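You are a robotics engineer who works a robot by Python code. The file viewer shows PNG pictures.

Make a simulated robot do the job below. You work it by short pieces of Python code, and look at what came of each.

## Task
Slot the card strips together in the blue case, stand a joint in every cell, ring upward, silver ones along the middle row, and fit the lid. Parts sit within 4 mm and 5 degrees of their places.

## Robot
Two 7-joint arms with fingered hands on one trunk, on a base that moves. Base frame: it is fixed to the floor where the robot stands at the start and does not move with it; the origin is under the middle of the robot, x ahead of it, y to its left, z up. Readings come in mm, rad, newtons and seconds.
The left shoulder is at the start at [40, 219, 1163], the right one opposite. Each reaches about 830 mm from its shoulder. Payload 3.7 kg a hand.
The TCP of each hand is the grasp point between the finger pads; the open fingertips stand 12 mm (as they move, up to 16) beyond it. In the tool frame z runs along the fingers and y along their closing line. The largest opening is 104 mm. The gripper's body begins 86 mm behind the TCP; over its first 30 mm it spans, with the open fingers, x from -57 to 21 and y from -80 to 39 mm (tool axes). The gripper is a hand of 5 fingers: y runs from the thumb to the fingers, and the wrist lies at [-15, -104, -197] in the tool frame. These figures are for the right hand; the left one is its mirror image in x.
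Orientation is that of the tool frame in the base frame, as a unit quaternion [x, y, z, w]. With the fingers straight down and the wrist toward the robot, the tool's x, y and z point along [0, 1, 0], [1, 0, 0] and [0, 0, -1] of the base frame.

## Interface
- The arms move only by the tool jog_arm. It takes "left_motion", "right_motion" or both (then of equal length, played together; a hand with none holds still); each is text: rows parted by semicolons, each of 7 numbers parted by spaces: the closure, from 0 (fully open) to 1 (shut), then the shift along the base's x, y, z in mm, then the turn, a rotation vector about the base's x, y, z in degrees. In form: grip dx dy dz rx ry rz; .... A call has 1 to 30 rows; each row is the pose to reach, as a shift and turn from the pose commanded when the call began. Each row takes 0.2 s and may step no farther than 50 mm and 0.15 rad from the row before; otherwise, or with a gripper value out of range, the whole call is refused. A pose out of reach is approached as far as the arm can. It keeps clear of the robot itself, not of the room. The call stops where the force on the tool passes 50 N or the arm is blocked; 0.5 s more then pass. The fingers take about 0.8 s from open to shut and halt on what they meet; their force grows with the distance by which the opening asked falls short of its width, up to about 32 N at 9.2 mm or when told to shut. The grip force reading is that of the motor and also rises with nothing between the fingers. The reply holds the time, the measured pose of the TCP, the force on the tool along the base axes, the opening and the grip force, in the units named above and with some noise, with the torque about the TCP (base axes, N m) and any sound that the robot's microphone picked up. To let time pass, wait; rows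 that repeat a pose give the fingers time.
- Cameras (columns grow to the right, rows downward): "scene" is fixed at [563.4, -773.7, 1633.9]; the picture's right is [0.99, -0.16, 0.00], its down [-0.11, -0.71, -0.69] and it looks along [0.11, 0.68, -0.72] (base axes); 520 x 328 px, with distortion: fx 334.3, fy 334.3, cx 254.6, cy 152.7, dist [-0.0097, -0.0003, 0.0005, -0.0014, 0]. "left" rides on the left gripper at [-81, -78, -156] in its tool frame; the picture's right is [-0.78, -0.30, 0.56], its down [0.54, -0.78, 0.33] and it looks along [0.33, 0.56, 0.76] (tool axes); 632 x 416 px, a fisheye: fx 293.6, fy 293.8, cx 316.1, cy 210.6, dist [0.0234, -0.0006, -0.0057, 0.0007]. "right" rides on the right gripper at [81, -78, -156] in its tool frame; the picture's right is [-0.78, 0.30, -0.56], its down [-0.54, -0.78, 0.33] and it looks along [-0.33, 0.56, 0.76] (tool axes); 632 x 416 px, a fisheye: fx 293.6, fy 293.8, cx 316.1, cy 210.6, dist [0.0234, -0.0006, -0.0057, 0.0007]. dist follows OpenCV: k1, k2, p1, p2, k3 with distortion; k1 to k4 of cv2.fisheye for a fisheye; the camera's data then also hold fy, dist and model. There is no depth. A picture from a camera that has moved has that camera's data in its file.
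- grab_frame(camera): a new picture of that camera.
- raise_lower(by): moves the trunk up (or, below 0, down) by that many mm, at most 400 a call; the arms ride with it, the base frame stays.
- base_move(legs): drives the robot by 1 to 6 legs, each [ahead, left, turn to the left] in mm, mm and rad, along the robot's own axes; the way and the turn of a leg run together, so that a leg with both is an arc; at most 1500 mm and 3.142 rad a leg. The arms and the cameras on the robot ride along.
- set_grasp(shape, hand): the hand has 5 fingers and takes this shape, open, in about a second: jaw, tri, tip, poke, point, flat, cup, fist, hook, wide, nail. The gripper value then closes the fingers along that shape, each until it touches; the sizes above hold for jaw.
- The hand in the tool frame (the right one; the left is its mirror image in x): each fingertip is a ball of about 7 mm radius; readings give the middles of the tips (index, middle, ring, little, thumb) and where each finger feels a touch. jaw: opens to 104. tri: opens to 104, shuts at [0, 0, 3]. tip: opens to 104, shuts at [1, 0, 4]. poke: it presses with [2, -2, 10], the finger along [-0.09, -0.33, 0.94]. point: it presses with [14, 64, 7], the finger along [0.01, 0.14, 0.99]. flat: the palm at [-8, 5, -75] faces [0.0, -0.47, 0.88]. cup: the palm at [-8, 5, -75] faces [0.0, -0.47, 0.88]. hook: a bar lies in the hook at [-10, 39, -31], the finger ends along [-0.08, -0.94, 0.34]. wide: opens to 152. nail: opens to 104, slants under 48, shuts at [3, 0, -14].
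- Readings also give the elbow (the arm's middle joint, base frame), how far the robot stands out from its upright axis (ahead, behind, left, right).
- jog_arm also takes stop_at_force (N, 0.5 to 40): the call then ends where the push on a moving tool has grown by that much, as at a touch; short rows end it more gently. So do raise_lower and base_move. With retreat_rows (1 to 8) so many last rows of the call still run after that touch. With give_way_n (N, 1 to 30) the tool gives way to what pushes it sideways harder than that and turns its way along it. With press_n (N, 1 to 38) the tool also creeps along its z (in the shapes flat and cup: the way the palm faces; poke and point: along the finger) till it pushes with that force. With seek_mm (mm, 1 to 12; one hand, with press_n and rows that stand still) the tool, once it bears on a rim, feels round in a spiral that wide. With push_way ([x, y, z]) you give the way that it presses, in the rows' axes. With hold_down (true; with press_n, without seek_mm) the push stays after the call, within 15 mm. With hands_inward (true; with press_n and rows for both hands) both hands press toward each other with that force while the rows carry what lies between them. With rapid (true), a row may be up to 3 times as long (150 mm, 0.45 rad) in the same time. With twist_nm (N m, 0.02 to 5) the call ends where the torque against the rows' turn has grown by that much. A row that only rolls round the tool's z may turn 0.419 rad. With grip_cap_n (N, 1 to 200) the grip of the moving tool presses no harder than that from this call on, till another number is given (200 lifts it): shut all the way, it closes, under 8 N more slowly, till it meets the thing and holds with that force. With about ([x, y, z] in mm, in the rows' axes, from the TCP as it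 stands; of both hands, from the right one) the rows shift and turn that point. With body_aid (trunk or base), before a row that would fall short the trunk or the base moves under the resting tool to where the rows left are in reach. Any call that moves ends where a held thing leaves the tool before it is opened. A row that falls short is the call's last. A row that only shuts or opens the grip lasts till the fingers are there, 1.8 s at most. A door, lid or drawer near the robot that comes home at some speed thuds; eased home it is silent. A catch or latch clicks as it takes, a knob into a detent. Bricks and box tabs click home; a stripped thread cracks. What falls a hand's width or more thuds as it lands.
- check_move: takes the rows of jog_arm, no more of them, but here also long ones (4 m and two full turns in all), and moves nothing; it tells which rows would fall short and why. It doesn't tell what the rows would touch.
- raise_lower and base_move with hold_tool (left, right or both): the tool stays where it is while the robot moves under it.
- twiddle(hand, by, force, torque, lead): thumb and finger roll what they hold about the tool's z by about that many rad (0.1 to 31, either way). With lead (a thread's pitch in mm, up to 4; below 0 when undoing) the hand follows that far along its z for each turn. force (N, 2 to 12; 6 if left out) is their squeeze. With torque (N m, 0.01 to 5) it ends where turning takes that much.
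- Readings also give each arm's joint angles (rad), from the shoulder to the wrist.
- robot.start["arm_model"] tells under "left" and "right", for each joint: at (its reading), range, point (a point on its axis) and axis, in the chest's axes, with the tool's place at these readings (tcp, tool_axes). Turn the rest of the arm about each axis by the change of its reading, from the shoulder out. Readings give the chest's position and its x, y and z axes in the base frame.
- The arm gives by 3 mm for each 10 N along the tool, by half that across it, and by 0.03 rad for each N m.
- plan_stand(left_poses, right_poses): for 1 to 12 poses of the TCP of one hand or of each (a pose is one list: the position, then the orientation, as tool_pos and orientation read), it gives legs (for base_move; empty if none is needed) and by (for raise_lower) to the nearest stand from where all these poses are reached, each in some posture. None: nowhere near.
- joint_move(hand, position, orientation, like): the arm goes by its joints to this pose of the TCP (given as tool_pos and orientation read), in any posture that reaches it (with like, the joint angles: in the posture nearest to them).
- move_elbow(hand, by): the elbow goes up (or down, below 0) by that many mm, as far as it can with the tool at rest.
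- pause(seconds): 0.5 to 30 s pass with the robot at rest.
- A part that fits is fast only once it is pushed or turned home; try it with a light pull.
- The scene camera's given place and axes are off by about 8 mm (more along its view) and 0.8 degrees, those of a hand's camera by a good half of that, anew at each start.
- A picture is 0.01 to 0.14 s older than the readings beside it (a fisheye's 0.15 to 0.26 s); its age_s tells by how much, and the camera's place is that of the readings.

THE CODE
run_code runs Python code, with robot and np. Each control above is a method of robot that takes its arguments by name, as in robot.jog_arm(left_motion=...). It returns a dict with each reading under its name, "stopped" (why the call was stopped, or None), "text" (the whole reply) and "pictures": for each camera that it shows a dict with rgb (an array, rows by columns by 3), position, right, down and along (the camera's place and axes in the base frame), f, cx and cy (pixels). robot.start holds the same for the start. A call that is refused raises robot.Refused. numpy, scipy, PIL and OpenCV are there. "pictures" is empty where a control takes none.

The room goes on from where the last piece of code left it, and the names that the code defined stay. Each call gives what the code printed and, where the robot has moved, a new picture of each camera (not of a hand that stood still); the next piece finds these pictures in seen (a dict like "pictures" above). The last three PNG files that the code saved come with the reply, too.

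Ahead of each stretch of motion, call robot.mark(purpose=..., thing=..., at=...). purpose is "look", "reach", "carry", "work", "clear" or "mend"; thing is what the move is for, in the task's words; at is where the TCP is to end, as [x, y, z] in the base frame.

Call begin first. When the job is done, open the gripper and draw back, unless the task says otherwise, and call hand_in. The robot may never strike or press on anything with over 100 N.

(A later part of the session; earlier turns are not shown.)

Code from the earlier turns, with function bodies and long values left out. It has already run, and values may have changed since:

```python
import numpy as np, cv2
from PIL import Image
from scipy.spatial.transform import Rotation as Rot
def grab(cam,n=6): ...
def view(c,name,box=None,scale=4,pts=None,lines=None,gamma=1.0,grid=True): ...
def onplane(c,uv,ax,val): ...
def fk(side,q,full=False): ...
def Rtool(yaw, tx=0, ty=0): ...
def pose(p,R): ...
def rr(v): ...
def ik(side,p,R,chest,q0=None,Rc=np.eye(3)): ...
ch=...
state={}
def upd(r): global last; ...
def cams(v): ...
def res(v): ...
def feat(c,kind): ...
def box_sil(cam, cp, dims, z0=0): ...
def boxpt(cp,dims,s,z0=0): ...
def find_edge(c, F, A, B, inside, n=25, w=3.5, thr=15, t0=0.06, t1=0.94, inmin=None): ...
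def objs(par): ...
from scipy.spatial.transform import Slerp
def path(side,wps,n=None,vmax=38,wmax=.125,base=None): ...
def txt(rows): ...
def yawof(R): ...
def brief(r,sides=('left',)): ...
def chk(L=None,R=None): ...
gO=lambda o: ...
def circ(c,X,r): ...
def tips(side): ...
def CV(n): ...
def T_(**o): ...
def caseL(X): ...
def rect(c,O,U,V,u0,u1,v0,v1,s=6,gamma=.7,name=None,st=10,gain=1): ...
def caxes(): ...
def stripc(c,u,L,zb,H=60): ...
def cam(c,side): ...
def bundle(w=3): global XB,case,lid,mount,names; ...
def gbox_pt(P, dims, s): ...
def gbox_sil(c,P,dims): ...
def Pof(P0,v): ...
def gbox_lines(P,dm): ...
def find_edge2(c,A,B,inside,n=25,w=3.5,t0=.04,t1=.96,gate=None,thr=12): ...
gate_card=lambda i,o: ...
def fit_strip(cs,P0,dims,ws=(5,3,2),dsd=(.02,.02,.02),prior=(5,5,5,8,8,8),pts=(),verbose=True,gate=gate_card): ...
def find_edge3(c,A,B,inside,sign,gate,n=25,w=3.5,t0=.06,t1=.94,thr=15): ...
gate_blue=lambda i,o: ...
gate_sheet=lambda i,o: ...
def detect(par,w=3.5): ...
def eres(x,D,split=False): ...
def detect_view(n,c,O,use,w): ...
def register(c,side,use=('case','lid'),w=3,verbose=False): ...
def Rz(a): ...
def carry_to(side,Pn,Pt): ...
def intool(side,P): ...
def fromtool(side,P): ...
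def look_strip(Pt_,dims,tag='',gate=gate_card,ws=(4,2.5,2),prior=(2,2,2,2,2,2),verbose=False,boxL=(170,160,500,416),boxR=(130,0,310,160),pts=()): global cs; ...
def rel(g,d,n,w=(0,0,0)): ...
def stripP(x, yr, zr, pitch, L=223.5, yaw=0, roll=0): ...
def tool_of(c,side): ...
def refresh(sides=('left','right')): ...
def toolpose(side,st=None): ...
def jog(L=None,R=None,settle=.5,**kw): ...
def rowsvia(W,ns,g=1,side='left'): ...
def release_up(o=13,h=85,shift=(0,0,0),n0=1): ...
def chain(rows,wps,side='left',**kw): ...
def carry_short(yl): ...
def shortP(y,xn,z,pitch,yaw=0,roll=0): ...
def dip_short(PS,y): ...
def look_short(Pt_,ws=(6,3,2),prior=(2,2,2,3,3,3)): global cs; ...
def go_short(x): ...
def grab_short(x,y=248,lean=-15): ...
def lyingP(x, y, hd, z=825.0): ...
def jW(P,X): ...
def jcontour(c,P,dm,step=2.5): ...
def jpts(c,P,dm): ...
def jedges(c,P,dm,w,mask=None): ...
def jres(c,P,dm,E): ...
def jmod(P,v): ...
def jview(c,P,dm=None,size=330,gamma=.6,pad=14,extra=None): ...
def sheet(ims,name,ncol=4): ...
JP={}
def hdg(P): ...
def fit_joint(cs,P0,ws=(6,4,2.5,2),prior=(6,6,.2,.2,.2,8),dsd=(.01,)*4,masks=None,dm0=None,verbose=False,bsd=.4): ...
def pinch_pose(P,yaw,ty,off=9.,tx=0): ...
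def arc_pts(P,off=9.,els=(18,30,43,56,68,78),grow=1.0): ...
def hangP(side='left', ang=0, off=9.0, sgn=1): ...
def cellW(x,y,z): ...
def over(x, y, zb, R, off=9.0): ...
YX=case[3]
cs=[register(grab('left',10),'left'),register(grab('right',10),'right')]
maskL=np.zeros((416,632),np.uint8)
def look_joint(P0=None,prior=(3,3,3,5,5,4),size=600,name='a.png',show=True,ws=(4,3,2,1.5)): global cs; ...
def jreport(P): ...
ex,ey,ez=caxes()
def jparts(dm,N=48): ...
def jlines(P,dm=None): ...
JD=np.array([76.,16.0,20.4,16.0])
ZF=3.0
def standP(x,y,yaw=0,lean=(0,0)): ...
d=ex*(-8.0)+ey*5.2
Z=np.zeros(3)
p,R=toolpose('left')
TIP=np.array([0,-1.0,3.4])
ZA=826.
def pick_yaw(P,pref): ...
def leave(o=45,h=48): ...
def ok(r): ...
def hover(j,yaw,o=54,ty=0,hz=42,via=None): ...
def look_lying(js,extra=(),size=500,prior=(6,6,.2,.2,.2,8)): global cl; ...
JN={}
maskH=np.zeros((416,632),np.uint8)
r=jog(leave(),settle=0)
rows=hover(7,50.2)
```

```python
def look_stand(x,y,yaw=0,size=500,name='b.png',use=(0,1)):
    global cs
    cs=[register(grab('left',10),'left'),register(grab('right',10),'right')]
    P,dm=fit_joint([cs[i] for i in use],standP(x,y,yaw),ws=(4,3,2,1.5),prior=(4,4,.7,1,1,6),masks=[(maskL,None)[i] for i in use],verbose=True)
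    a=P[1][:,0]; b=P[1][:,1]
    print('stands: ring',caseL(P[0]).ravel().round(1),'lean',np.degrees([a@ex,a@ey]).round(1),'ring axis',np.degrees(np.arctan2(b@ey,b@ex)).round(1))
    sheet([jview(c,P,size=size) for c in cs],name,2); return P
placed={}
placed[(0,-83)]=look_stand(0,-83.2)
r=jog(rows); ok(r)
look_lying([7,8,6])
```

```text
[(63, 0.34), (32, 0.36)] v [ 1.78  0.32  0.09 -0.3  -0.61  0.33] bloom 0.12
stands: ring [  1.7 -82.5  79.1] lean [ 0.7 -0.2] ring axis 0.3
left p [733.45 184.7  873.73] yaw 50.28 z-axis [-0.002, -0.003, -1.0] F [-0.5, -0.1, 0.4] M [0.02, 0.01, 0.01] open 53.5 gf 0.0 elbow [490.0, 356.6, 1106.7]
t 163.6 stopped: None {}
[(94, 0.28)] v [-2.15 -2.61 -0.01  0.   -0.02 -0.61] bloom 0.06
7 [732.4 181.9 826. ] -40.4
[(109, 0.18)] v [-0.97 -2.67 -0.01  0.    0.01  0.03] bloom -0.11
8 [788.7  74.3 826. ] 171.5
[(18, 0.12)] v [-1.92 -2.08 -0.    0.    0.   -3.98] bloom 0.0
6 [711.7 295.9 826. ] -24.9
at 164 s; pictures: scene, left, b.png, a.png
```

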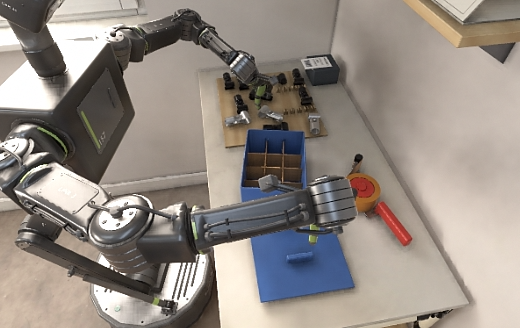

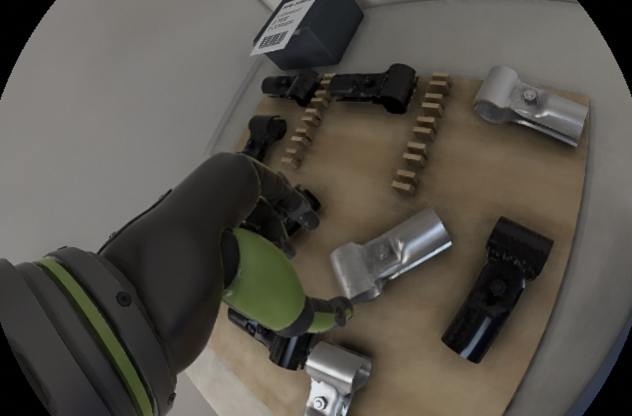

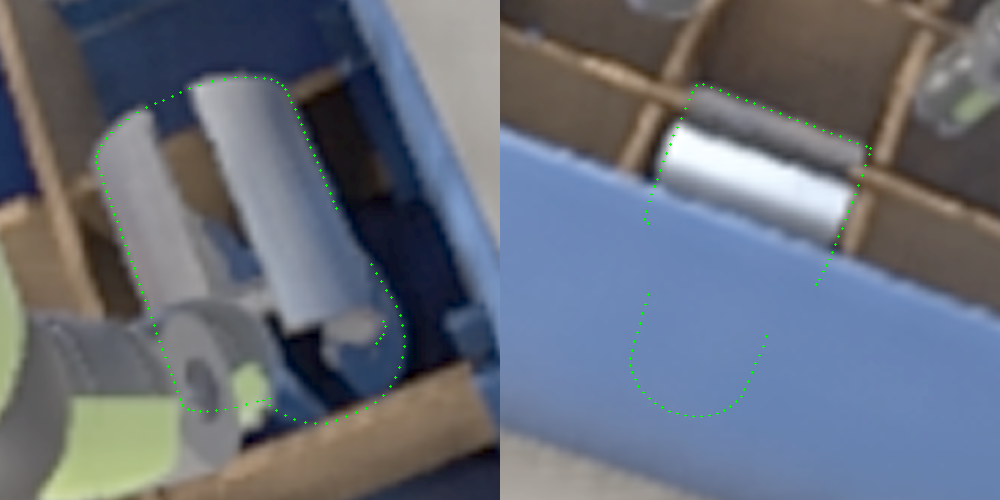

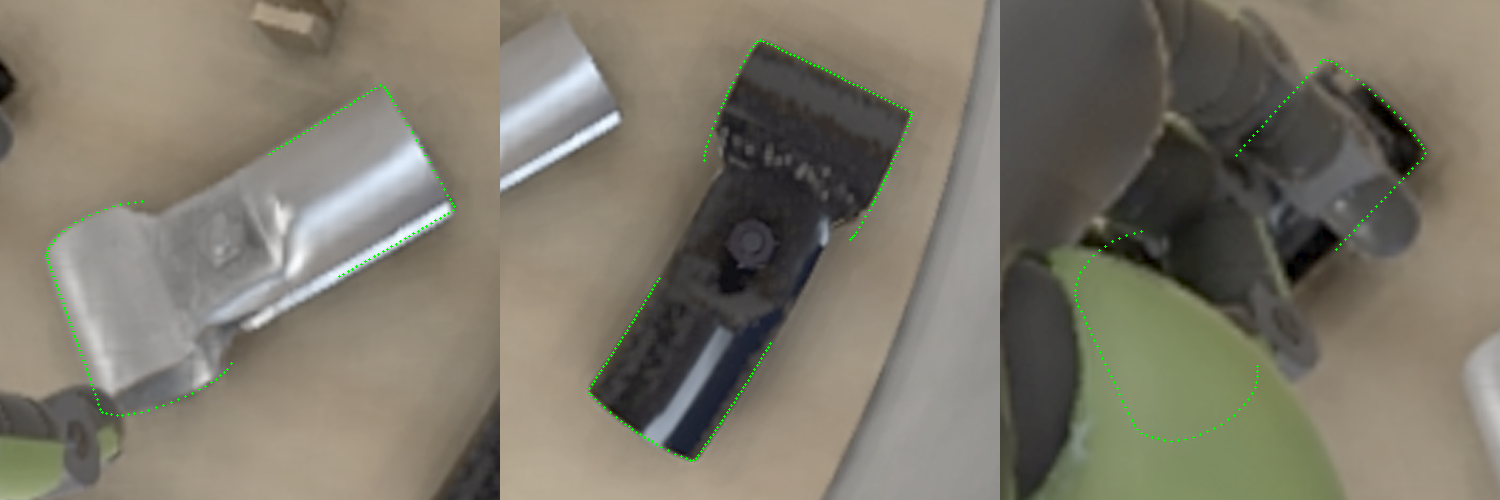

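```python
def pick(j,yaw,cell,o=54,ty=0,off=1.,cap=3.5,top=100,els=(20,34,49,63,74),dz=0.):
    P=JP[j]; W=pinch_pose(P,yaw,ty,off=off); W=(W[0]+[0,0,dz],W[1])
    rows=rowsvia([(W[0]+[0,0,16],W[1]),W],[2,2],g=gO(o)); g,d,w=rows[-1]
    rows+=[(1.0,d,w)]
    r=jog(rows,grip_cap_n=cap,settle=0); ok(r)
    t=state.get('left_touch')
    if not t or t[0] is None or t[4] is None or not 31<state['left_opening']<39.5: raise RuntimeError('grip?')
    robot.mark(purpose='carry',thing=('silver' if j in(1,2,7,12) else 'black')+' joint',at=[float(a) for a in cellW(cell[0],cell[1],88)])
    A=arc_pts(P,off=off,els=els,grow=2.0); Z=np.zeros(3); a=P[1][:,0]
    rows=[(1.0,d,Z) for d in A]+[(1.0,A[-1]+a*4+[0,0,(top-A[-1][2])*.45],Z),(1.0,A[-1]*[1,1,0]+a*4+[0,0,top],Z)]
    r=jog(rows,settle=.6); ok(r)
    global ch
    ch=cam(grab('left',8),'left')
    Ph,dm=fit_joint([ch],hangP(off=4),ws=(5,3,2,1.5),prior=(2.5,2.5,3,4,4,3),masks=[maskL]); 
    p,R=toolpose('left'); print('pinch in joint frame',(Ph[1].T@(p+R@TIP-Ph[0])).round(1),'lean (tool x,y)',np.degrees(R.T@Ph[1][:,0])[:2].round(1))
    Image.fromarray(jview(ch,Ph,size=500)).save('a.png'); return Ph
JP[7]=JN[7]; JP[8]=JN[8]
Ph=pick(7,49.6,(0,-27.4))
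```

```text
left p [731.03 184.28 826.06] yaw 49.80 z-axis [-0.002, -0.001, -1.0] F [0.3, 0.9, 0.7] M [0.0, -0.05, 0.02] open 33.1 gf 3.7 elbow [491.8, 352.1, 1093.5]
t 166.2 stopped: None {'left_touch': [[-0.4, 19.9, 4.8], None, None, None, [0.2, -21.2, 3.0]]}
left p [777.57 146.09 925.3 ] yaw 49.33 z-axis [-0.002, 0.005, -1.0] F [0.0, 0.1, -1.7] M [-0.02, 0.0, -0.01] open 32.4 gf 3.3 elbow [531.0, 319.1, 1118.6]
t 168.1 stopped: None {'left_touch': [[0.0, 19.0, 5.3], None, None, None, [0.2, -21.0, 3.3]]}
pinch in joint frame [-3.5  0.2  0.1] lean (tool x,y) [ 0.2 -0.4]
at 168 s; pictures: scene, left, a.png
```

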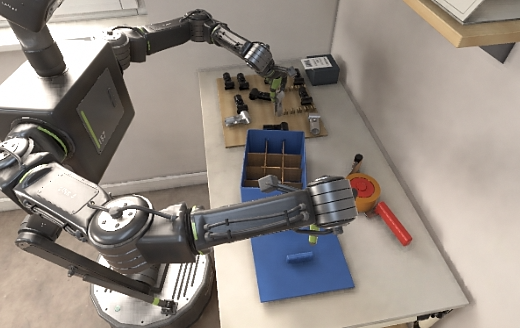

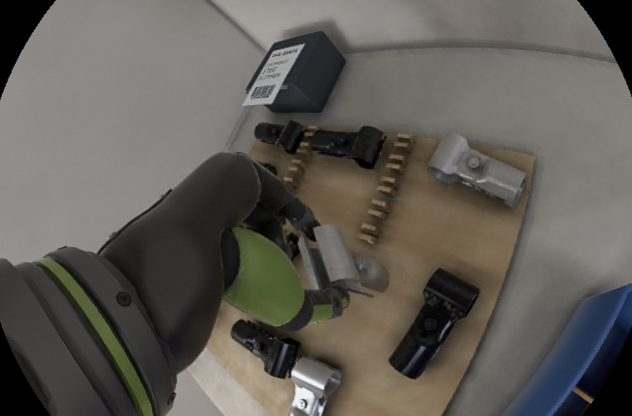

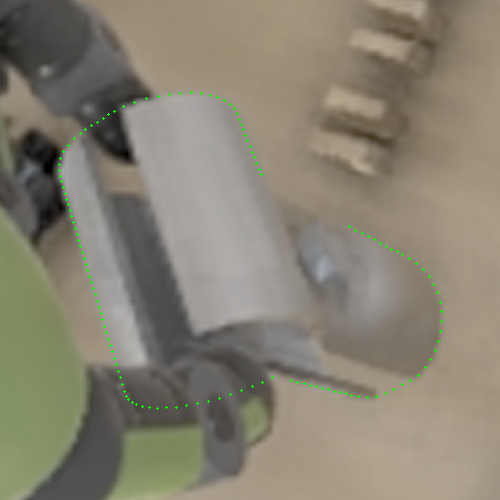

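```python
def carry(cell,yaw,ty=0,zb=100,off=4.,cap=6):
    p,R=toolpose('left'); Rt=Rtool(yaw,0,ty); T=over(cell[0],cell[1],zb,Rt,off=off)
    zc=over(0,0,122,Rt,off=off)[2]
    sl=Slerp([0,1],Rot.from_matrix([R,Rt]))
    lp=caseL(p).ravel(); lt=caseL(T).ravel()
    f=lambda ly:np.clip((lp[1]-ly)/(lp[1]-lt[1]),0.02,.98)
    t1=f(152); t2=max(f(88),t1+.01); 
    q=lambda t,z:np.array([*(p+(T-p)*t)[:2],z])
    wp=[(q(t1*.35,p[2]+(zc-p[2])*.7),sl(t1*.45).as_matrix(),1),(q(t1,zc),sl(min(t1*1.1,.95)).as_matrix(),1),(q(t2,zc),sl(min(.99,t2*1.1)).as_matrix(),1),(T,Rt,1)]
    rows=path('left',wp,vmax=36,wmax=.12)
    s=robot.check_move(left_motion=txt(rows))
    if 'every row is in reach' not in s['text']: print(s['text']); raise RuntimeError('reach')
    r=jog(rows,grip_cap_n=cap,settle=.9); ok(r)
    return look_joint(hangP(off=off),size=600)
Pj=carry((0,-27.4),YX,zb=90)
```

```text
left p [ 705.71 -159.9   978.56] yaw -12.72 z-axis [-0.005, -0.008, -1.0] F [-0.1, 0.6, -0.8] M [0.01, -0.01, 0.01] open 33.5 gf 5.8 elbow [595.4, 171.2, 1127.3]
t 171.4 stopped: None {'left_touch': [[0.4, 19.2, 3.6], None, None, None, [-0.6, -21.0, 3.3]]}
[(65, 0.16), (64, 0.14)] v [-0.65 -0.04  2.9  -1.25 -0.05 -0.97] bloom 0.14
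ring [  0.3 -30.2 169.7] foot [  0.5 -31.8  93.7] foot lean x,y deg [ 0.1 -1.2] ring axis deg -0.7
  pinch in joint frame [-1.1  0.6 -0.2]
at 171 s; pictures: scene, left, a.png
```

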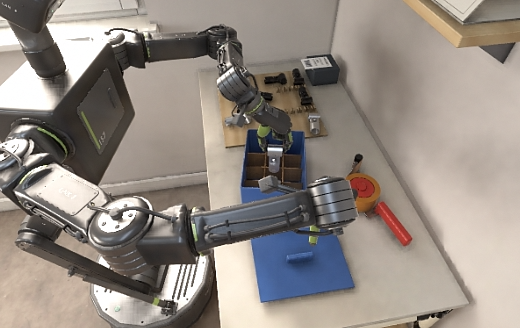

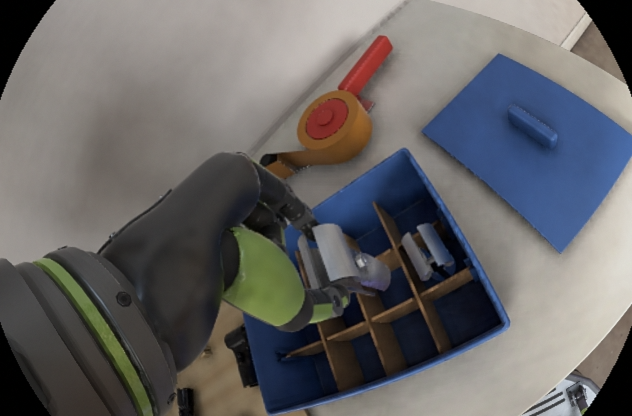

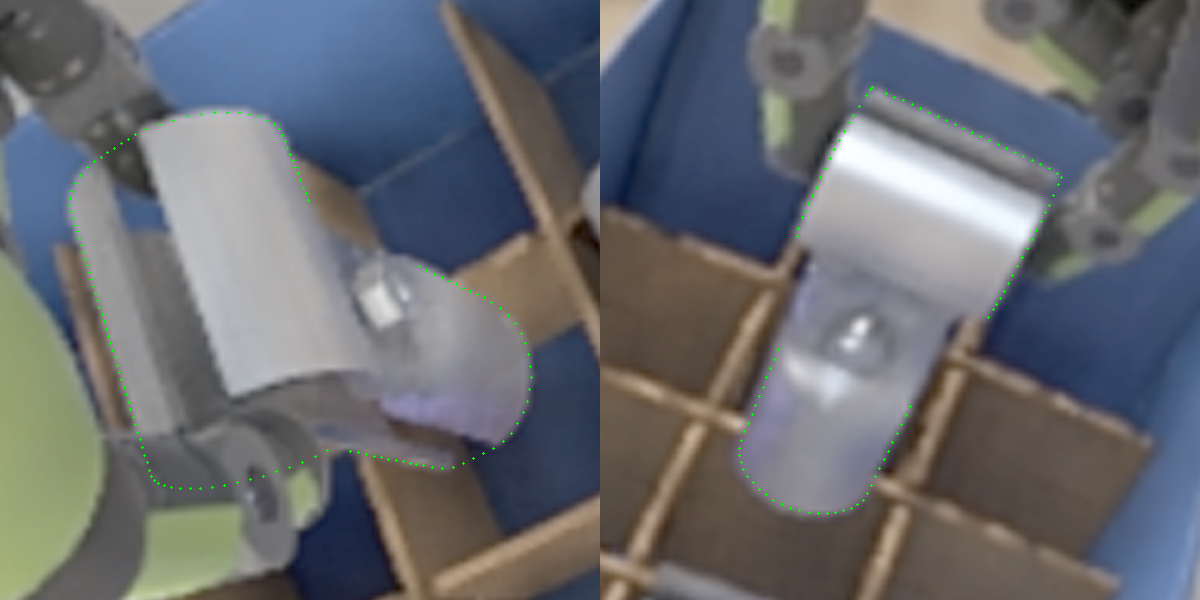

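```python
def lower(Pj,cell,zb=ZF-.5,zs=(78,52,28,12,5.5)):
    b=Pj[1][:,1]; yw=np.degrees(np.arctan2(b@ey,b@ex)); yw=90*np.round(yw/90)
    S=standP(cell[0],cell[1],yw)
    zs=[z for z in zs if z>zb+2.4]+[zb]
    Ws=[carry_to('left',Pj,(S[0]+[0,0,z-ZF],S[1])) for z in zs]
    r=jog(rowsvia(Ws,[1]*len(Ws)),settle=.3); ok(r)
    return look_joint((S[0]+[0,0,zb-ZF],S[1]),size=500,prior=(2,2,2,1.5,1.5,3),ws=(3,2,1.5))
Pl=lower(Pj,(0,-27.4))
```

```text
left p [ 706.58 -153.98  887.52] yaw -12.22 z-axis [-0.0, 0.018, -1.0] F [-0.3, 1.4, 2.2] M [0.02, -0.01, -0.01] open 33.5 gf 5.8 elbow [585.4, 177.4, 1084.1]
t 173.1 stopped: None {'left_touch': [[0.2, 19.0, 4.0], None, None, None, [-0.1, -21.1, 2.9]]}
[(57, 0.26), (43, 0.15)] v [ 0.66  1.37  2.   -0.51 -0.02  0.11] bloom 0.02
ring [  0.3 -25.9  80.5] foot [  0.5 -26.6   4.5] foot lean x,y deg [ 0.1 -0.5] ring axis deg 0.1
  pinch in joint frame [ 0.7  0.1 -2. ]
at 173 s; pictures: scene, left, a.png
```

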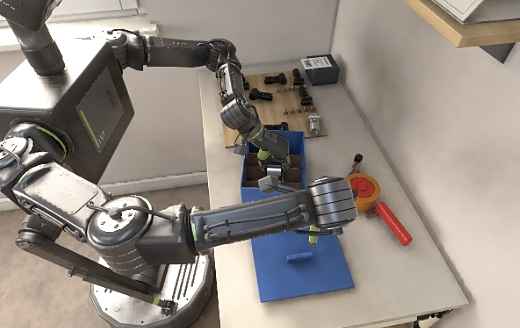

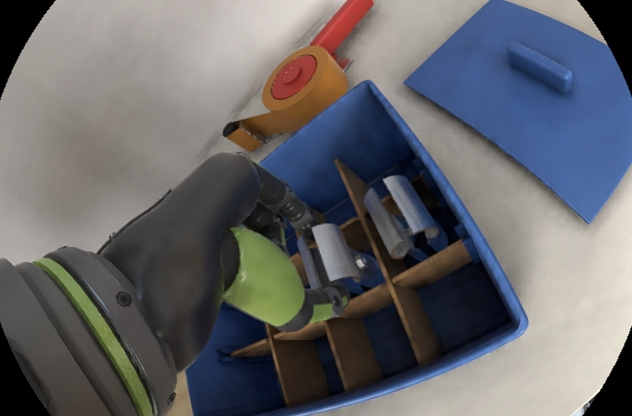

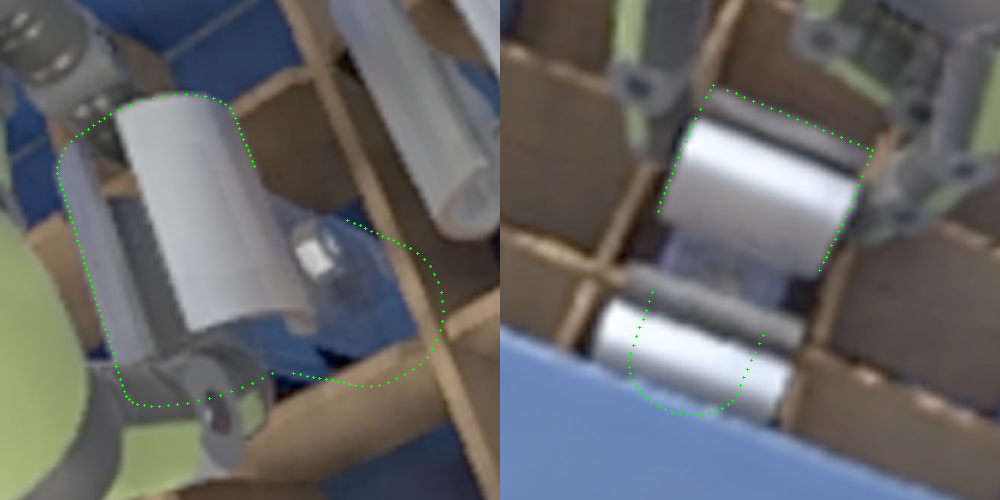

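```python
def finish(cell,what,yaw=0,o=45,h=48):
    robot.mark(purpose='clear',thing=what+' joint',at=[float(a) for a in toolpose('left')[0]+[0,0,h]])
    r=jog(leave(o,h),settle=0); ok(r)
    placed[(round(cell[0]),round(cell[1]))]=look_stand(cell[0],cell[1],yaw,size=400)
def go(j,yaw,also=(),**kw):
    rows=hover(j,yaw,**kw)
    s=robot.check_move(left_motion=txt(rows))
    if 'every row is in reach' not in s['text']: print(s['text']); raise RuntimeError('reach')
    r=jog(rows,settle=.3); ok(r)
    look_lying([j]+list(also),size=450)
finish((0,-27.4),'silver')
go(12,-14,also=(11,8))
```

```text
left p [ 706.07 -155.73  935.02] yaw -12.19 z-axis [-0.003, 0.015, -1.0] F [0.4, 0.2, 0.3] M [-0.02, -0.01, -0.01] open 43.2 gf 0.1 elbow [591.1, 172.2, 1109.4]
t 175.0 stopped: None {}
[(76, 0.29), (41, 0.21)] v [ 1.39  3.33  0.29  0.02 -1.56 -1.68] bloom 0.05
stands: ring [  0.6 -23.8  79.3] lean [1.5 0.4] ring axis -1.7
left p [912.75 122.84 871.44] yaw -14.11 z-axis [0.008, 0.0, -1.0] F [-0.3, 0.7, 0.1] M [0.0, 0.0, 0.01] open 53.2 gf 0.2 elbow [546.0, 290.1, 1098.1]
t 177.4 stopped: None {}
[(85, 0.27)] v [ 1.41 -1.57 -0.01 -0.02 -0.   -0.36] bloom -0.02
12 [913.2 119.7 826. ] -103.8
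[(57, 0.23)] v [ 2.57  2.75 -0.01 -0.04  0.01  0.6 ] bloom -0.34
11 [910.6 216.7 826. ] 90.6
[(62, 0.38)] v [ 3.17  1.99 -0.03 -0.01 -0.   -0.22] bloom -0.59
8 [791.9  76.3 826. ] 171.3
at 177 s; pictures: scene, left, b.png, a.png
```

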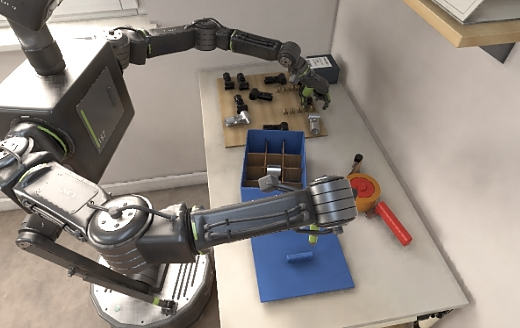

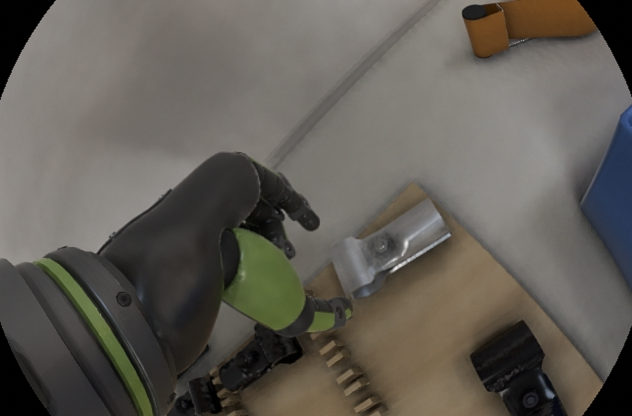

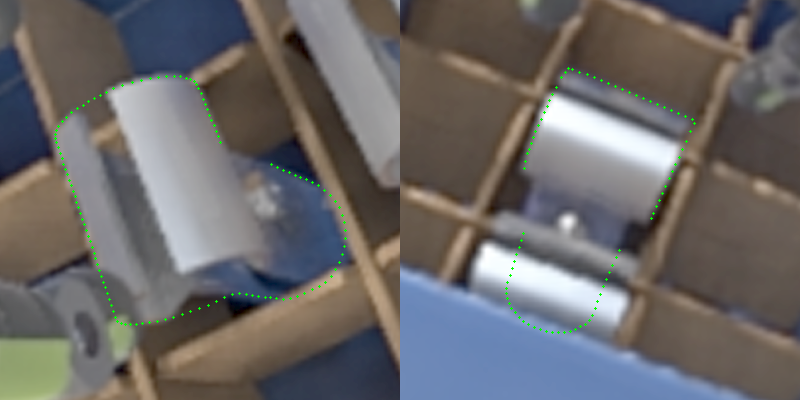

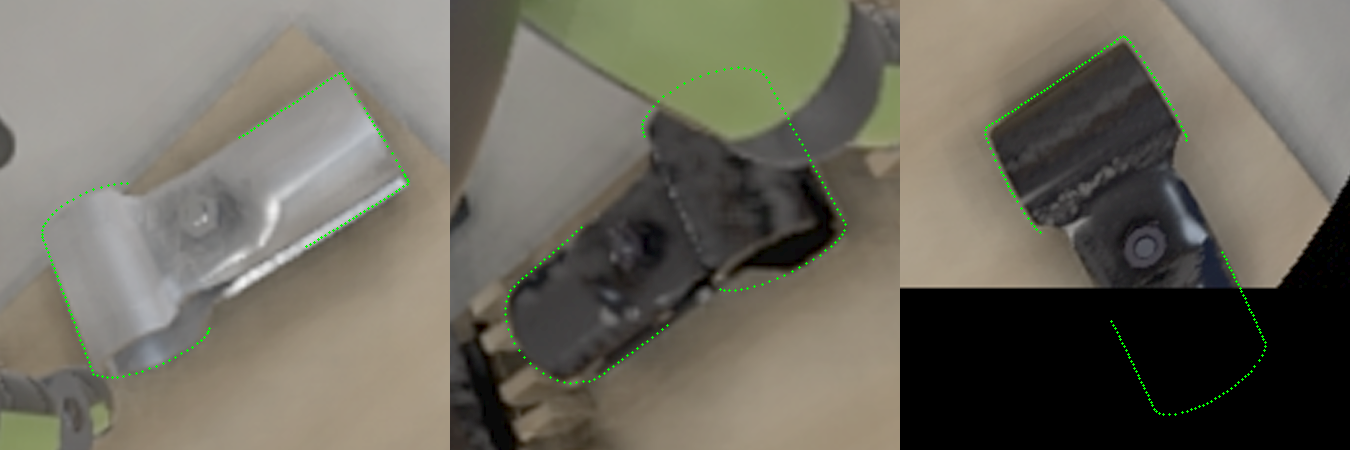

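```python
cR=register(grab('right',16),'right')
def stand_fit(cs_,x,y,yaw=0,masks=None,zsd=.2):
    P,dm=fit_joint(cs_,standP(x,y,yaw),ws=(3,2,1.5),prior=(4,4,zsd,.1,.1,6),masks=masks,bsd=.15)
    b=P[1][:,1]; return P,caseL(P[0]).ravel().round(1),np.degrees(np.arctan2(b@ey,b@ex)).round(1)
L=[]
for x,y in((0,-83),(0,-26)):
    P,a,b=stand_fit([cR],x,y); print('right now',a,b); L+=jlines(P)
    P,a,b=stand_fit([cs[1]],x,y); print('right then',a,b)
    P,a,b=stand_fit([cs[0]],x,y,masks=[maskL]); print('left then',a,b)
view(cR,'a.png',(150,55,240,140),12,gamma=.6,lines=L)
view(cs[0],'b.png',(290,170,470,340),7,gamma=.6,lines=L)
```

```text
right now [  0.8 -82.5  79. ] 1.2
right then [  0.6 -82.5  79. ] 1.4
left then [  2.  -82.4  79. ] 0.5
right now [ -0.7 -23.9  79. ] 0.7
right then [ -0.4 -23.5  79. ] 0.3
left then [  0.7 -24.1  79. ] -0.1
at 177 s; pictures: a.png, b.png
```

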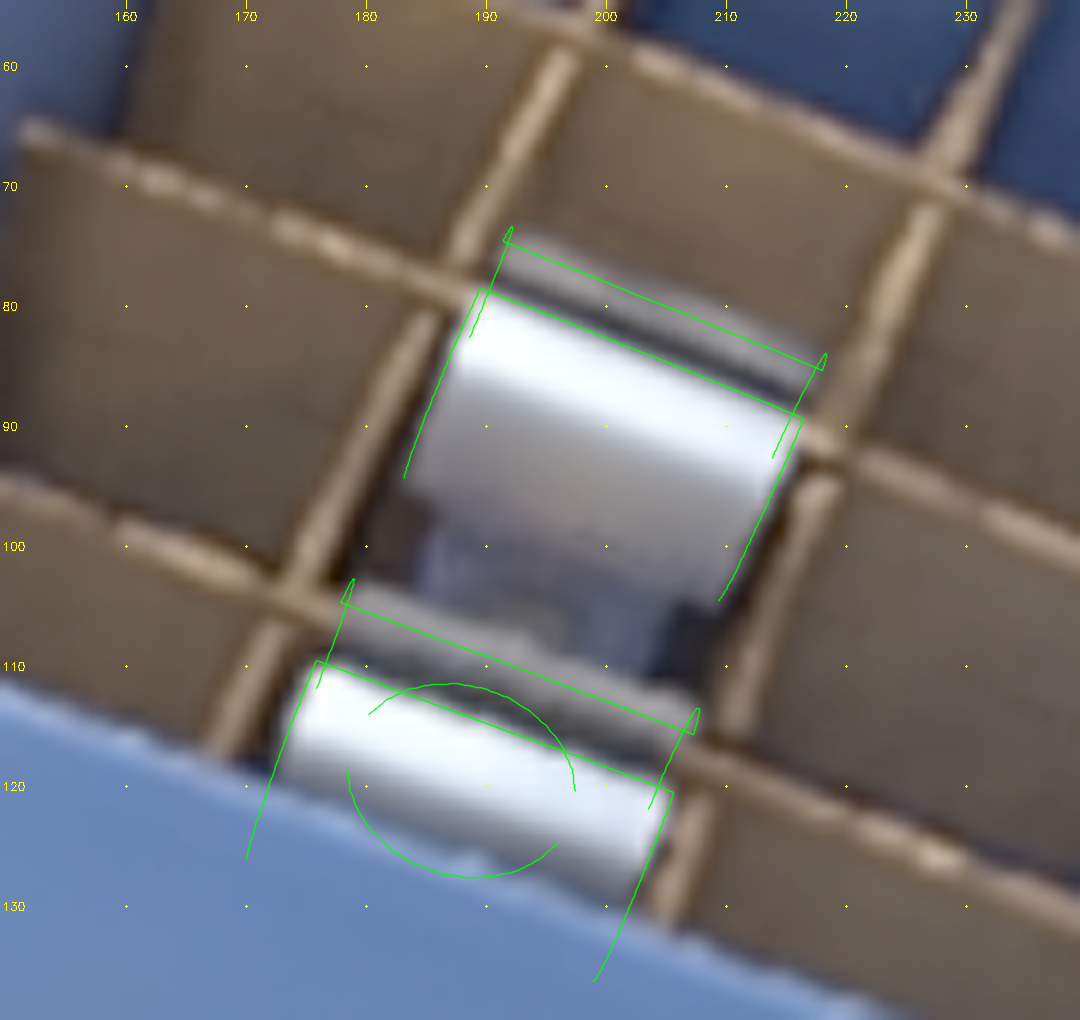

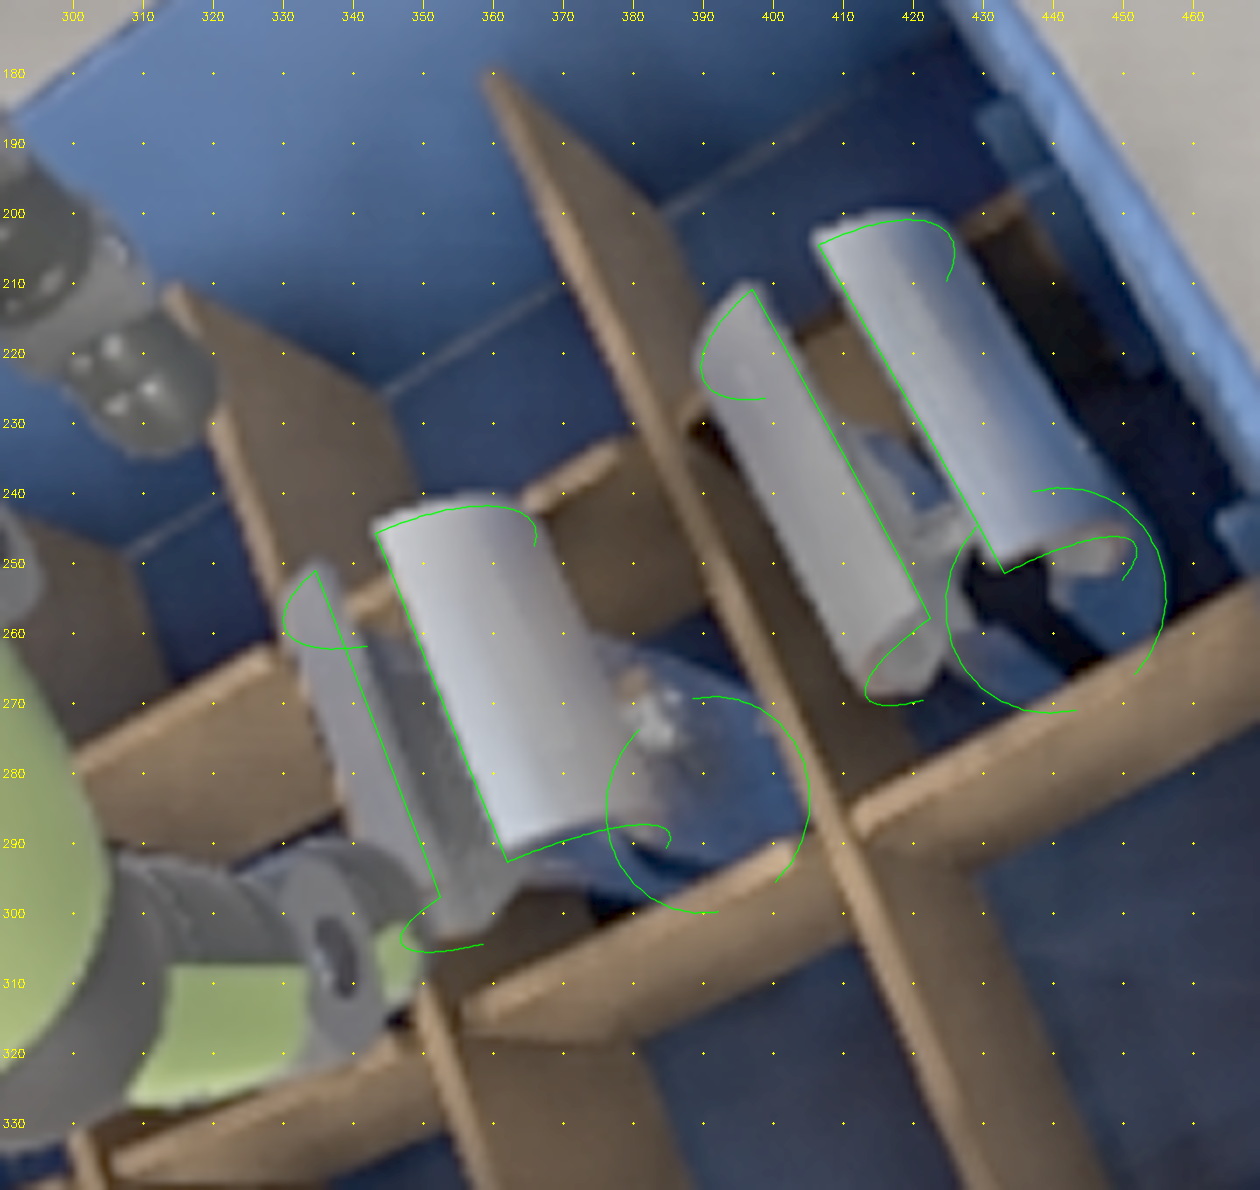

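```python
ZF=3.6
JP[12]=JN[12]; JP[11]=JN[11]
def safe(Ph):
    p,R=toolpose('left'); q=Ph[1].T@(p+R@TIP-Ph[0])
    if np.hypot(q[0],q[2])>9.5: raise RuntimeError('pinch near the edge')
Ph=pick(12,-13.8,(0,27.4)); safe(Ph)
Pj=carry((0,27.4),YX,zb=90,off=2)
```

```text
left p [914.85 119.89 830.54] yaw -13.68 z-axis [-0.004, 0.006, -1.0] F [-0.1, -0.7, -0.5] M [0.03, 0.0, 0.03] open 34.7 gf 3.7 elbow [553.3, 278.0, 1083.8]
t 180.5 stopped: None {'left_touch': [[0.7, 17.8, 3.7], None, None, None, [0.0, -21.1, 2.8]]}
left p [901.2   61.58 929.22] yaw -13.61 z-axis [-0.005, 0.002, -1.0] F [-1.1, 0.2, -1.2] M [0.01, -0.01, -0.01] open 34.6 gf 3.8 elbow [559.4, 273.3, 1121.9]
t 182.5 stopped: None {'left_touch': [[0.3, 18.1, 4.5], None, None, None, [-0.1, -22.0, 3.0]]}
pinch in joint frame [-5.2  1.  -0.8] lean (tool x,y) [-4.3  1.1]
left p [ 716.49 -103.18  975.05] yaw -13.14 z-axis [-0.002, 0.003, -1.0] F [0.7, 1.0, -0.6] M [0.04, -0.02, 0.0] open 33.0 gf 6.3 elbow [582.9, 225.7, 1134.4]
t 185.6 stopped: None {'left_touch': [[-0.7, 17.6, 4.2], None, None, None, [0.3, -22.2, 2.7]]}
[(62, 0.16), (54, 0.17)] v [-1.66  1.41 -1.15 -6.59  1.62 -0.91] bloom 0.07
ring [ -3.3  28.7 164.1] foot [-3.7 19.8 88.7] foot lean x,y deg [-0.3 -6.8] ring axis deg -1.0
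  pinch in joint frame [-3.   2.   1.3]
at 186 s; pictures: scene, left, a.png
```

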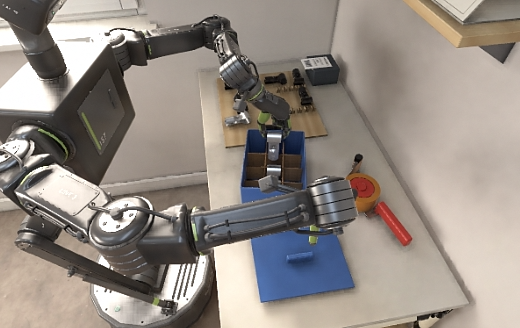

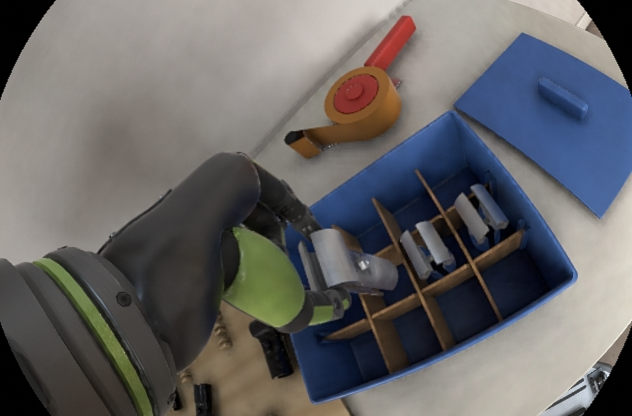

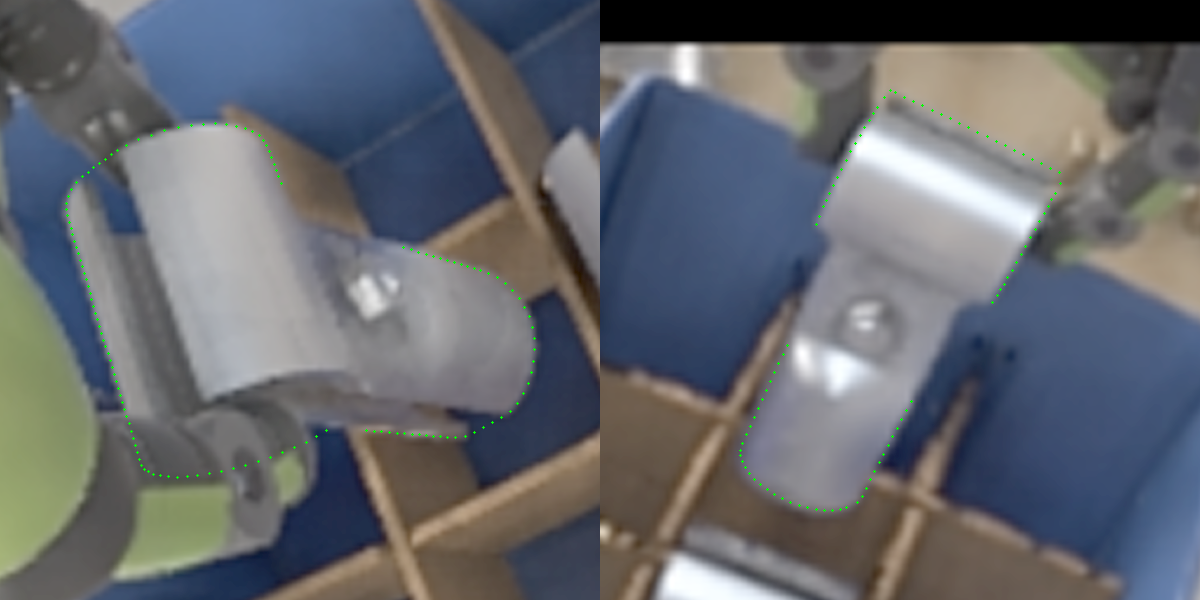

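```python
def steer(Pj,cell,zs,ns,lean_gain=1.,look=True,size=500):
    b=Pj[1][:,1]; yw=np.degrees(np.arctan2(b@ey,b@ex)); yw=90*np.round(yw/90)
    S=standP(cell[0],cell[1],yw)
    Ws=[carry_to('left',Pj,(S[0]+[0,0,z-ZF],S[1])) for z in zs]
    r=jog(rowsvia(Ws,ns),settle=.5); ok(r)
    if look: return look_joint((S[0]+[0,0,zs[-1]-ZF],S[1]),size=size,prior=(2,2,2,3,3,3) if zs[-1]>50 else (2,2,1,1,1,3),ws=(3,2,1.5))
Pj=steer(Pj,(0,27.4),[70],[3])
```

```text
left p [ 720.97 -103.98  957.25] yaw -12.13 z-axis [0.033, 0.116, -0.993] F [0.0, -0.7, -1.2] M [0.0, 0.0, 0.03] open 33.0 gf 5.7 elbow [592.4, 204.6, 1129.0]
t 186.6 stopped: None {'left_touch': [[-0.2, 16.8, 4.2], None, None, None, [-0.5, -21.5, 3.4]]}
[(63, 0.13), (52, 0.18)] v [ 0.13  0.61  1.23 -2.28 -0.29  0.6 ] bloom 0.06
ring [ -0.   28.  147.2] foot [ 1.1 25.2 71.3] foot lean x,y deg [ 0.8 -2.1] ring axis deg 0.6
  pinch in joint frame [-2.2  3.3 -0.2]
at 187 s; pictures: scene, left, a.png
```

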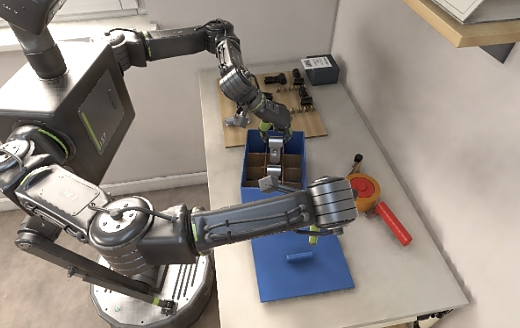

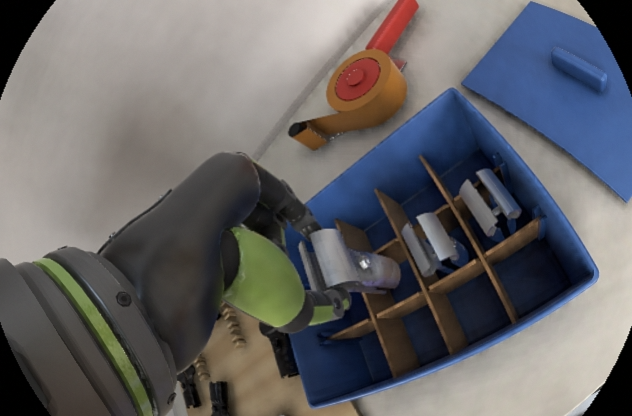

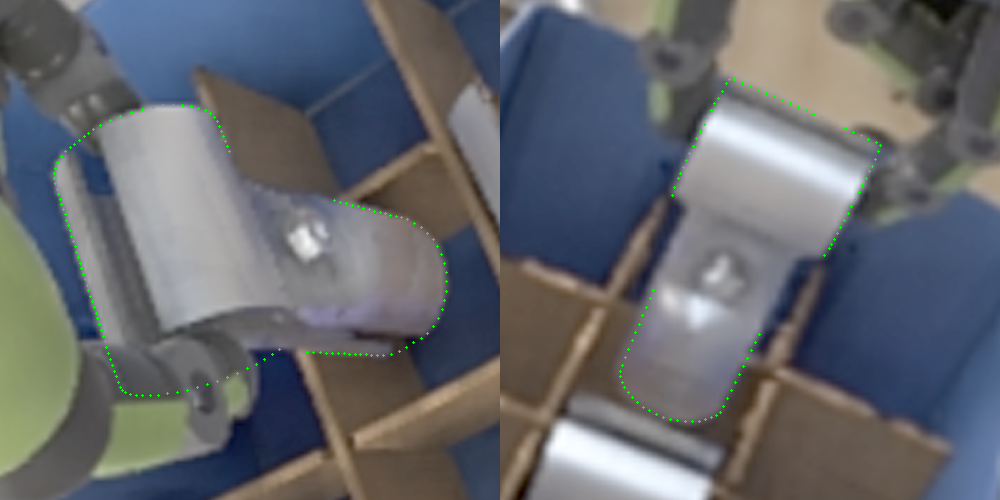

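```python
def drop_to(Pj,tgt,zb,wfoot=.8,size=500,look=True):
    a=Pj[1][:,0]; ft=caseL(Pj[0]+a*JD[0]).ravel(); rg=caseL(Pj[0]).ravel(); m=ft*wfoot+rg*(1-wfoot)
    d=ex*(tgt[0]-m[0])+ey*(tgt[1]-m[1]); dz=zb-ft[2]; Z=np.zeros(3)
    fr=[.14,.45,.75,.92,1.] if dz<-50 else ([.25,.7,.92,1.] if dz<-20 else [.6,1.])
    rows=[(1.0,d*min(1,f*3)+[0,0,dz*f],Z) for f in fr]
    r=jog(rows,settle=.4); ok(r)
    if look: return look_joint((Pj[0]+d+[0,0,dz],Pj[1]),size=size,prior=(2,2,1,1.2,1.2,3),ws=(3,2,1.5))
Pl=drop_to(Pj,(0,26.8),ZF-.3)
```

```text
left p [ 720.18 -104.77  890.78] yaw -12.21 z-axis [0.037, 0.112, -0.993] F [-0.7, -1.3, 1.5] M [0.02, -0.02, 0.0] open 33.5 gf 5.9 elbow [585.8, 204.8, 1101.9]
t 187.9 stopped: None {'left_touch': [[-0.5, 17.6, 4.0], None, None, None, [0.9, -21.8, 2.9]]}
[(52, 0.22), (39, 0.35)] v [ 1.23  0.9   0.71  0.5  -0.19 -1.46] bloom 0.1
ring [ 0.1 30.2 80. ] foot [ 1.2 28.1  4. ] foot lean x,y deg [ 0.8 -1.6] ring axis deg -0.9
  pinch in joint frame [-3.   2.6  2.9]
at 188 s; pictures: scene, left, a.png
```

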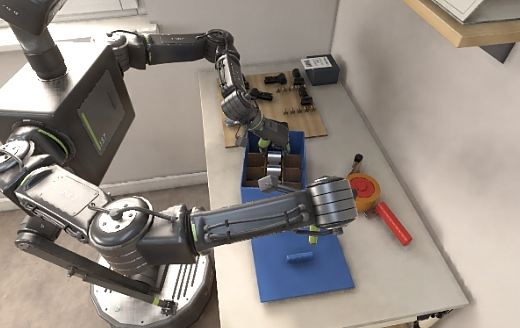

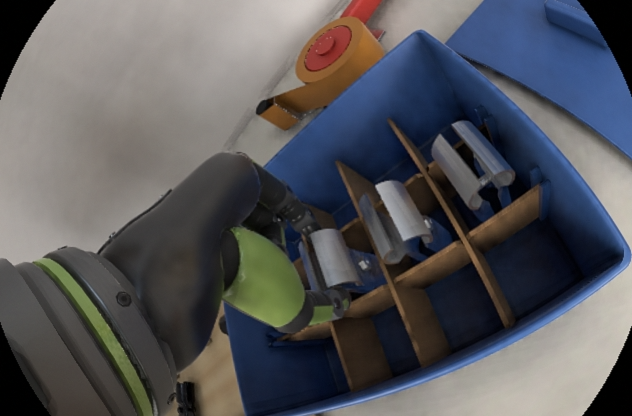

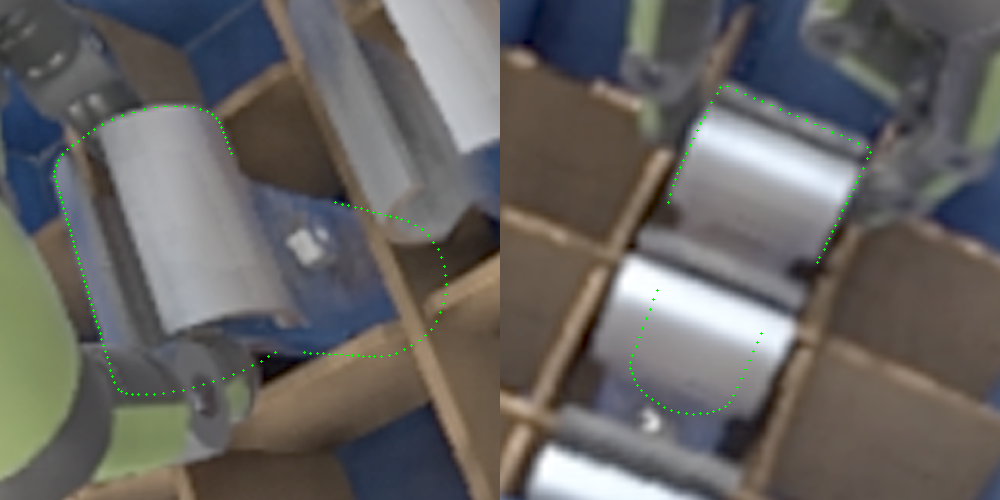

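```python
def finish(cell,what,yaw=0,o=45,h=48):
    robot.mark(purpose='clear',thing=what+' joint',at=[float(a) for a in toolpose('left')[0]+[0,0,h]])
    r=jog(leave(o,h),settle=.5); ok(r)
    global cs
    cs=[register(grab('left',10),'left'),register(grab('right',10),'right')]
    P,dm=fit_joint(cs,standP(cell[0],cell[1],yaw),ws=(4,3,2,1.5),prior=(4,4,1.5,.3,.3,6),masks=[maskL,None],bsd=.2)
    b=P[1][:,1]; print('stands: ring',caseL(P[0]).ravel().round(1),'ring axis',np.degrees(np.arctan2(b@ey,b@ex)).round(1))
    for c,m in zip(cs,(maskL,None)): print('   single',stand_fit([c],*caseL(P[0]).ravel()[:2],yaw,masks=[m])[1:])
    sheet([jview(c,P,size=400,gamma=.5) for c in cs],'b.png',2); placed[(round(cell[0]),round(cell[1]))]=P; return P
finish((0,27.4),'silver')
go(3,6.8,also=(2,))
```

```text
left p [ 719.93 -105.27  937.54] yaw -12.10 z-axis [0.032, 0.113, -0.993] F [0.1, -0.2, -1.1] M [0.01, -0.04, 0.0] open 45.1 gf 0.0 elbow [590.7, 201.6, 1120.8]
t 189.8 stopped: None {}
stands: ring [ 0.3 29.7 79.6] ring axis -2.8
   single (array([ 0.5, 30. , 79.6]), np.float64(-2.9))
   single (array([-0.7, 29.3, 79.6]), np.float64(-0.8))
left p [659.38 208.83 870.38] yaw 6.61 z-axis [-0.003, -0.001, -1.0] F [0.3, 0.4, 0.6] M [0.01, -0.03, 0.02] open 53.1 gf 0.1 elbow [370.6, 427.5, 1154.9]
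t 192.8 stopped: None {}
[(52, 0.2)] v [-1.87 -0.52 -0.02  0.   -0.02 -0.46] bloom -0.43
3 [655.6 209.  826. ] 96.3
[(106, 0.29)] v [-1.16 -0.27 -0.02  0.02  0.02  0.24] bloom -0.08
2 [660.7 160.9 826. ] -169.8
at 193 s; pictures: scene, left, b.png, a.png
```

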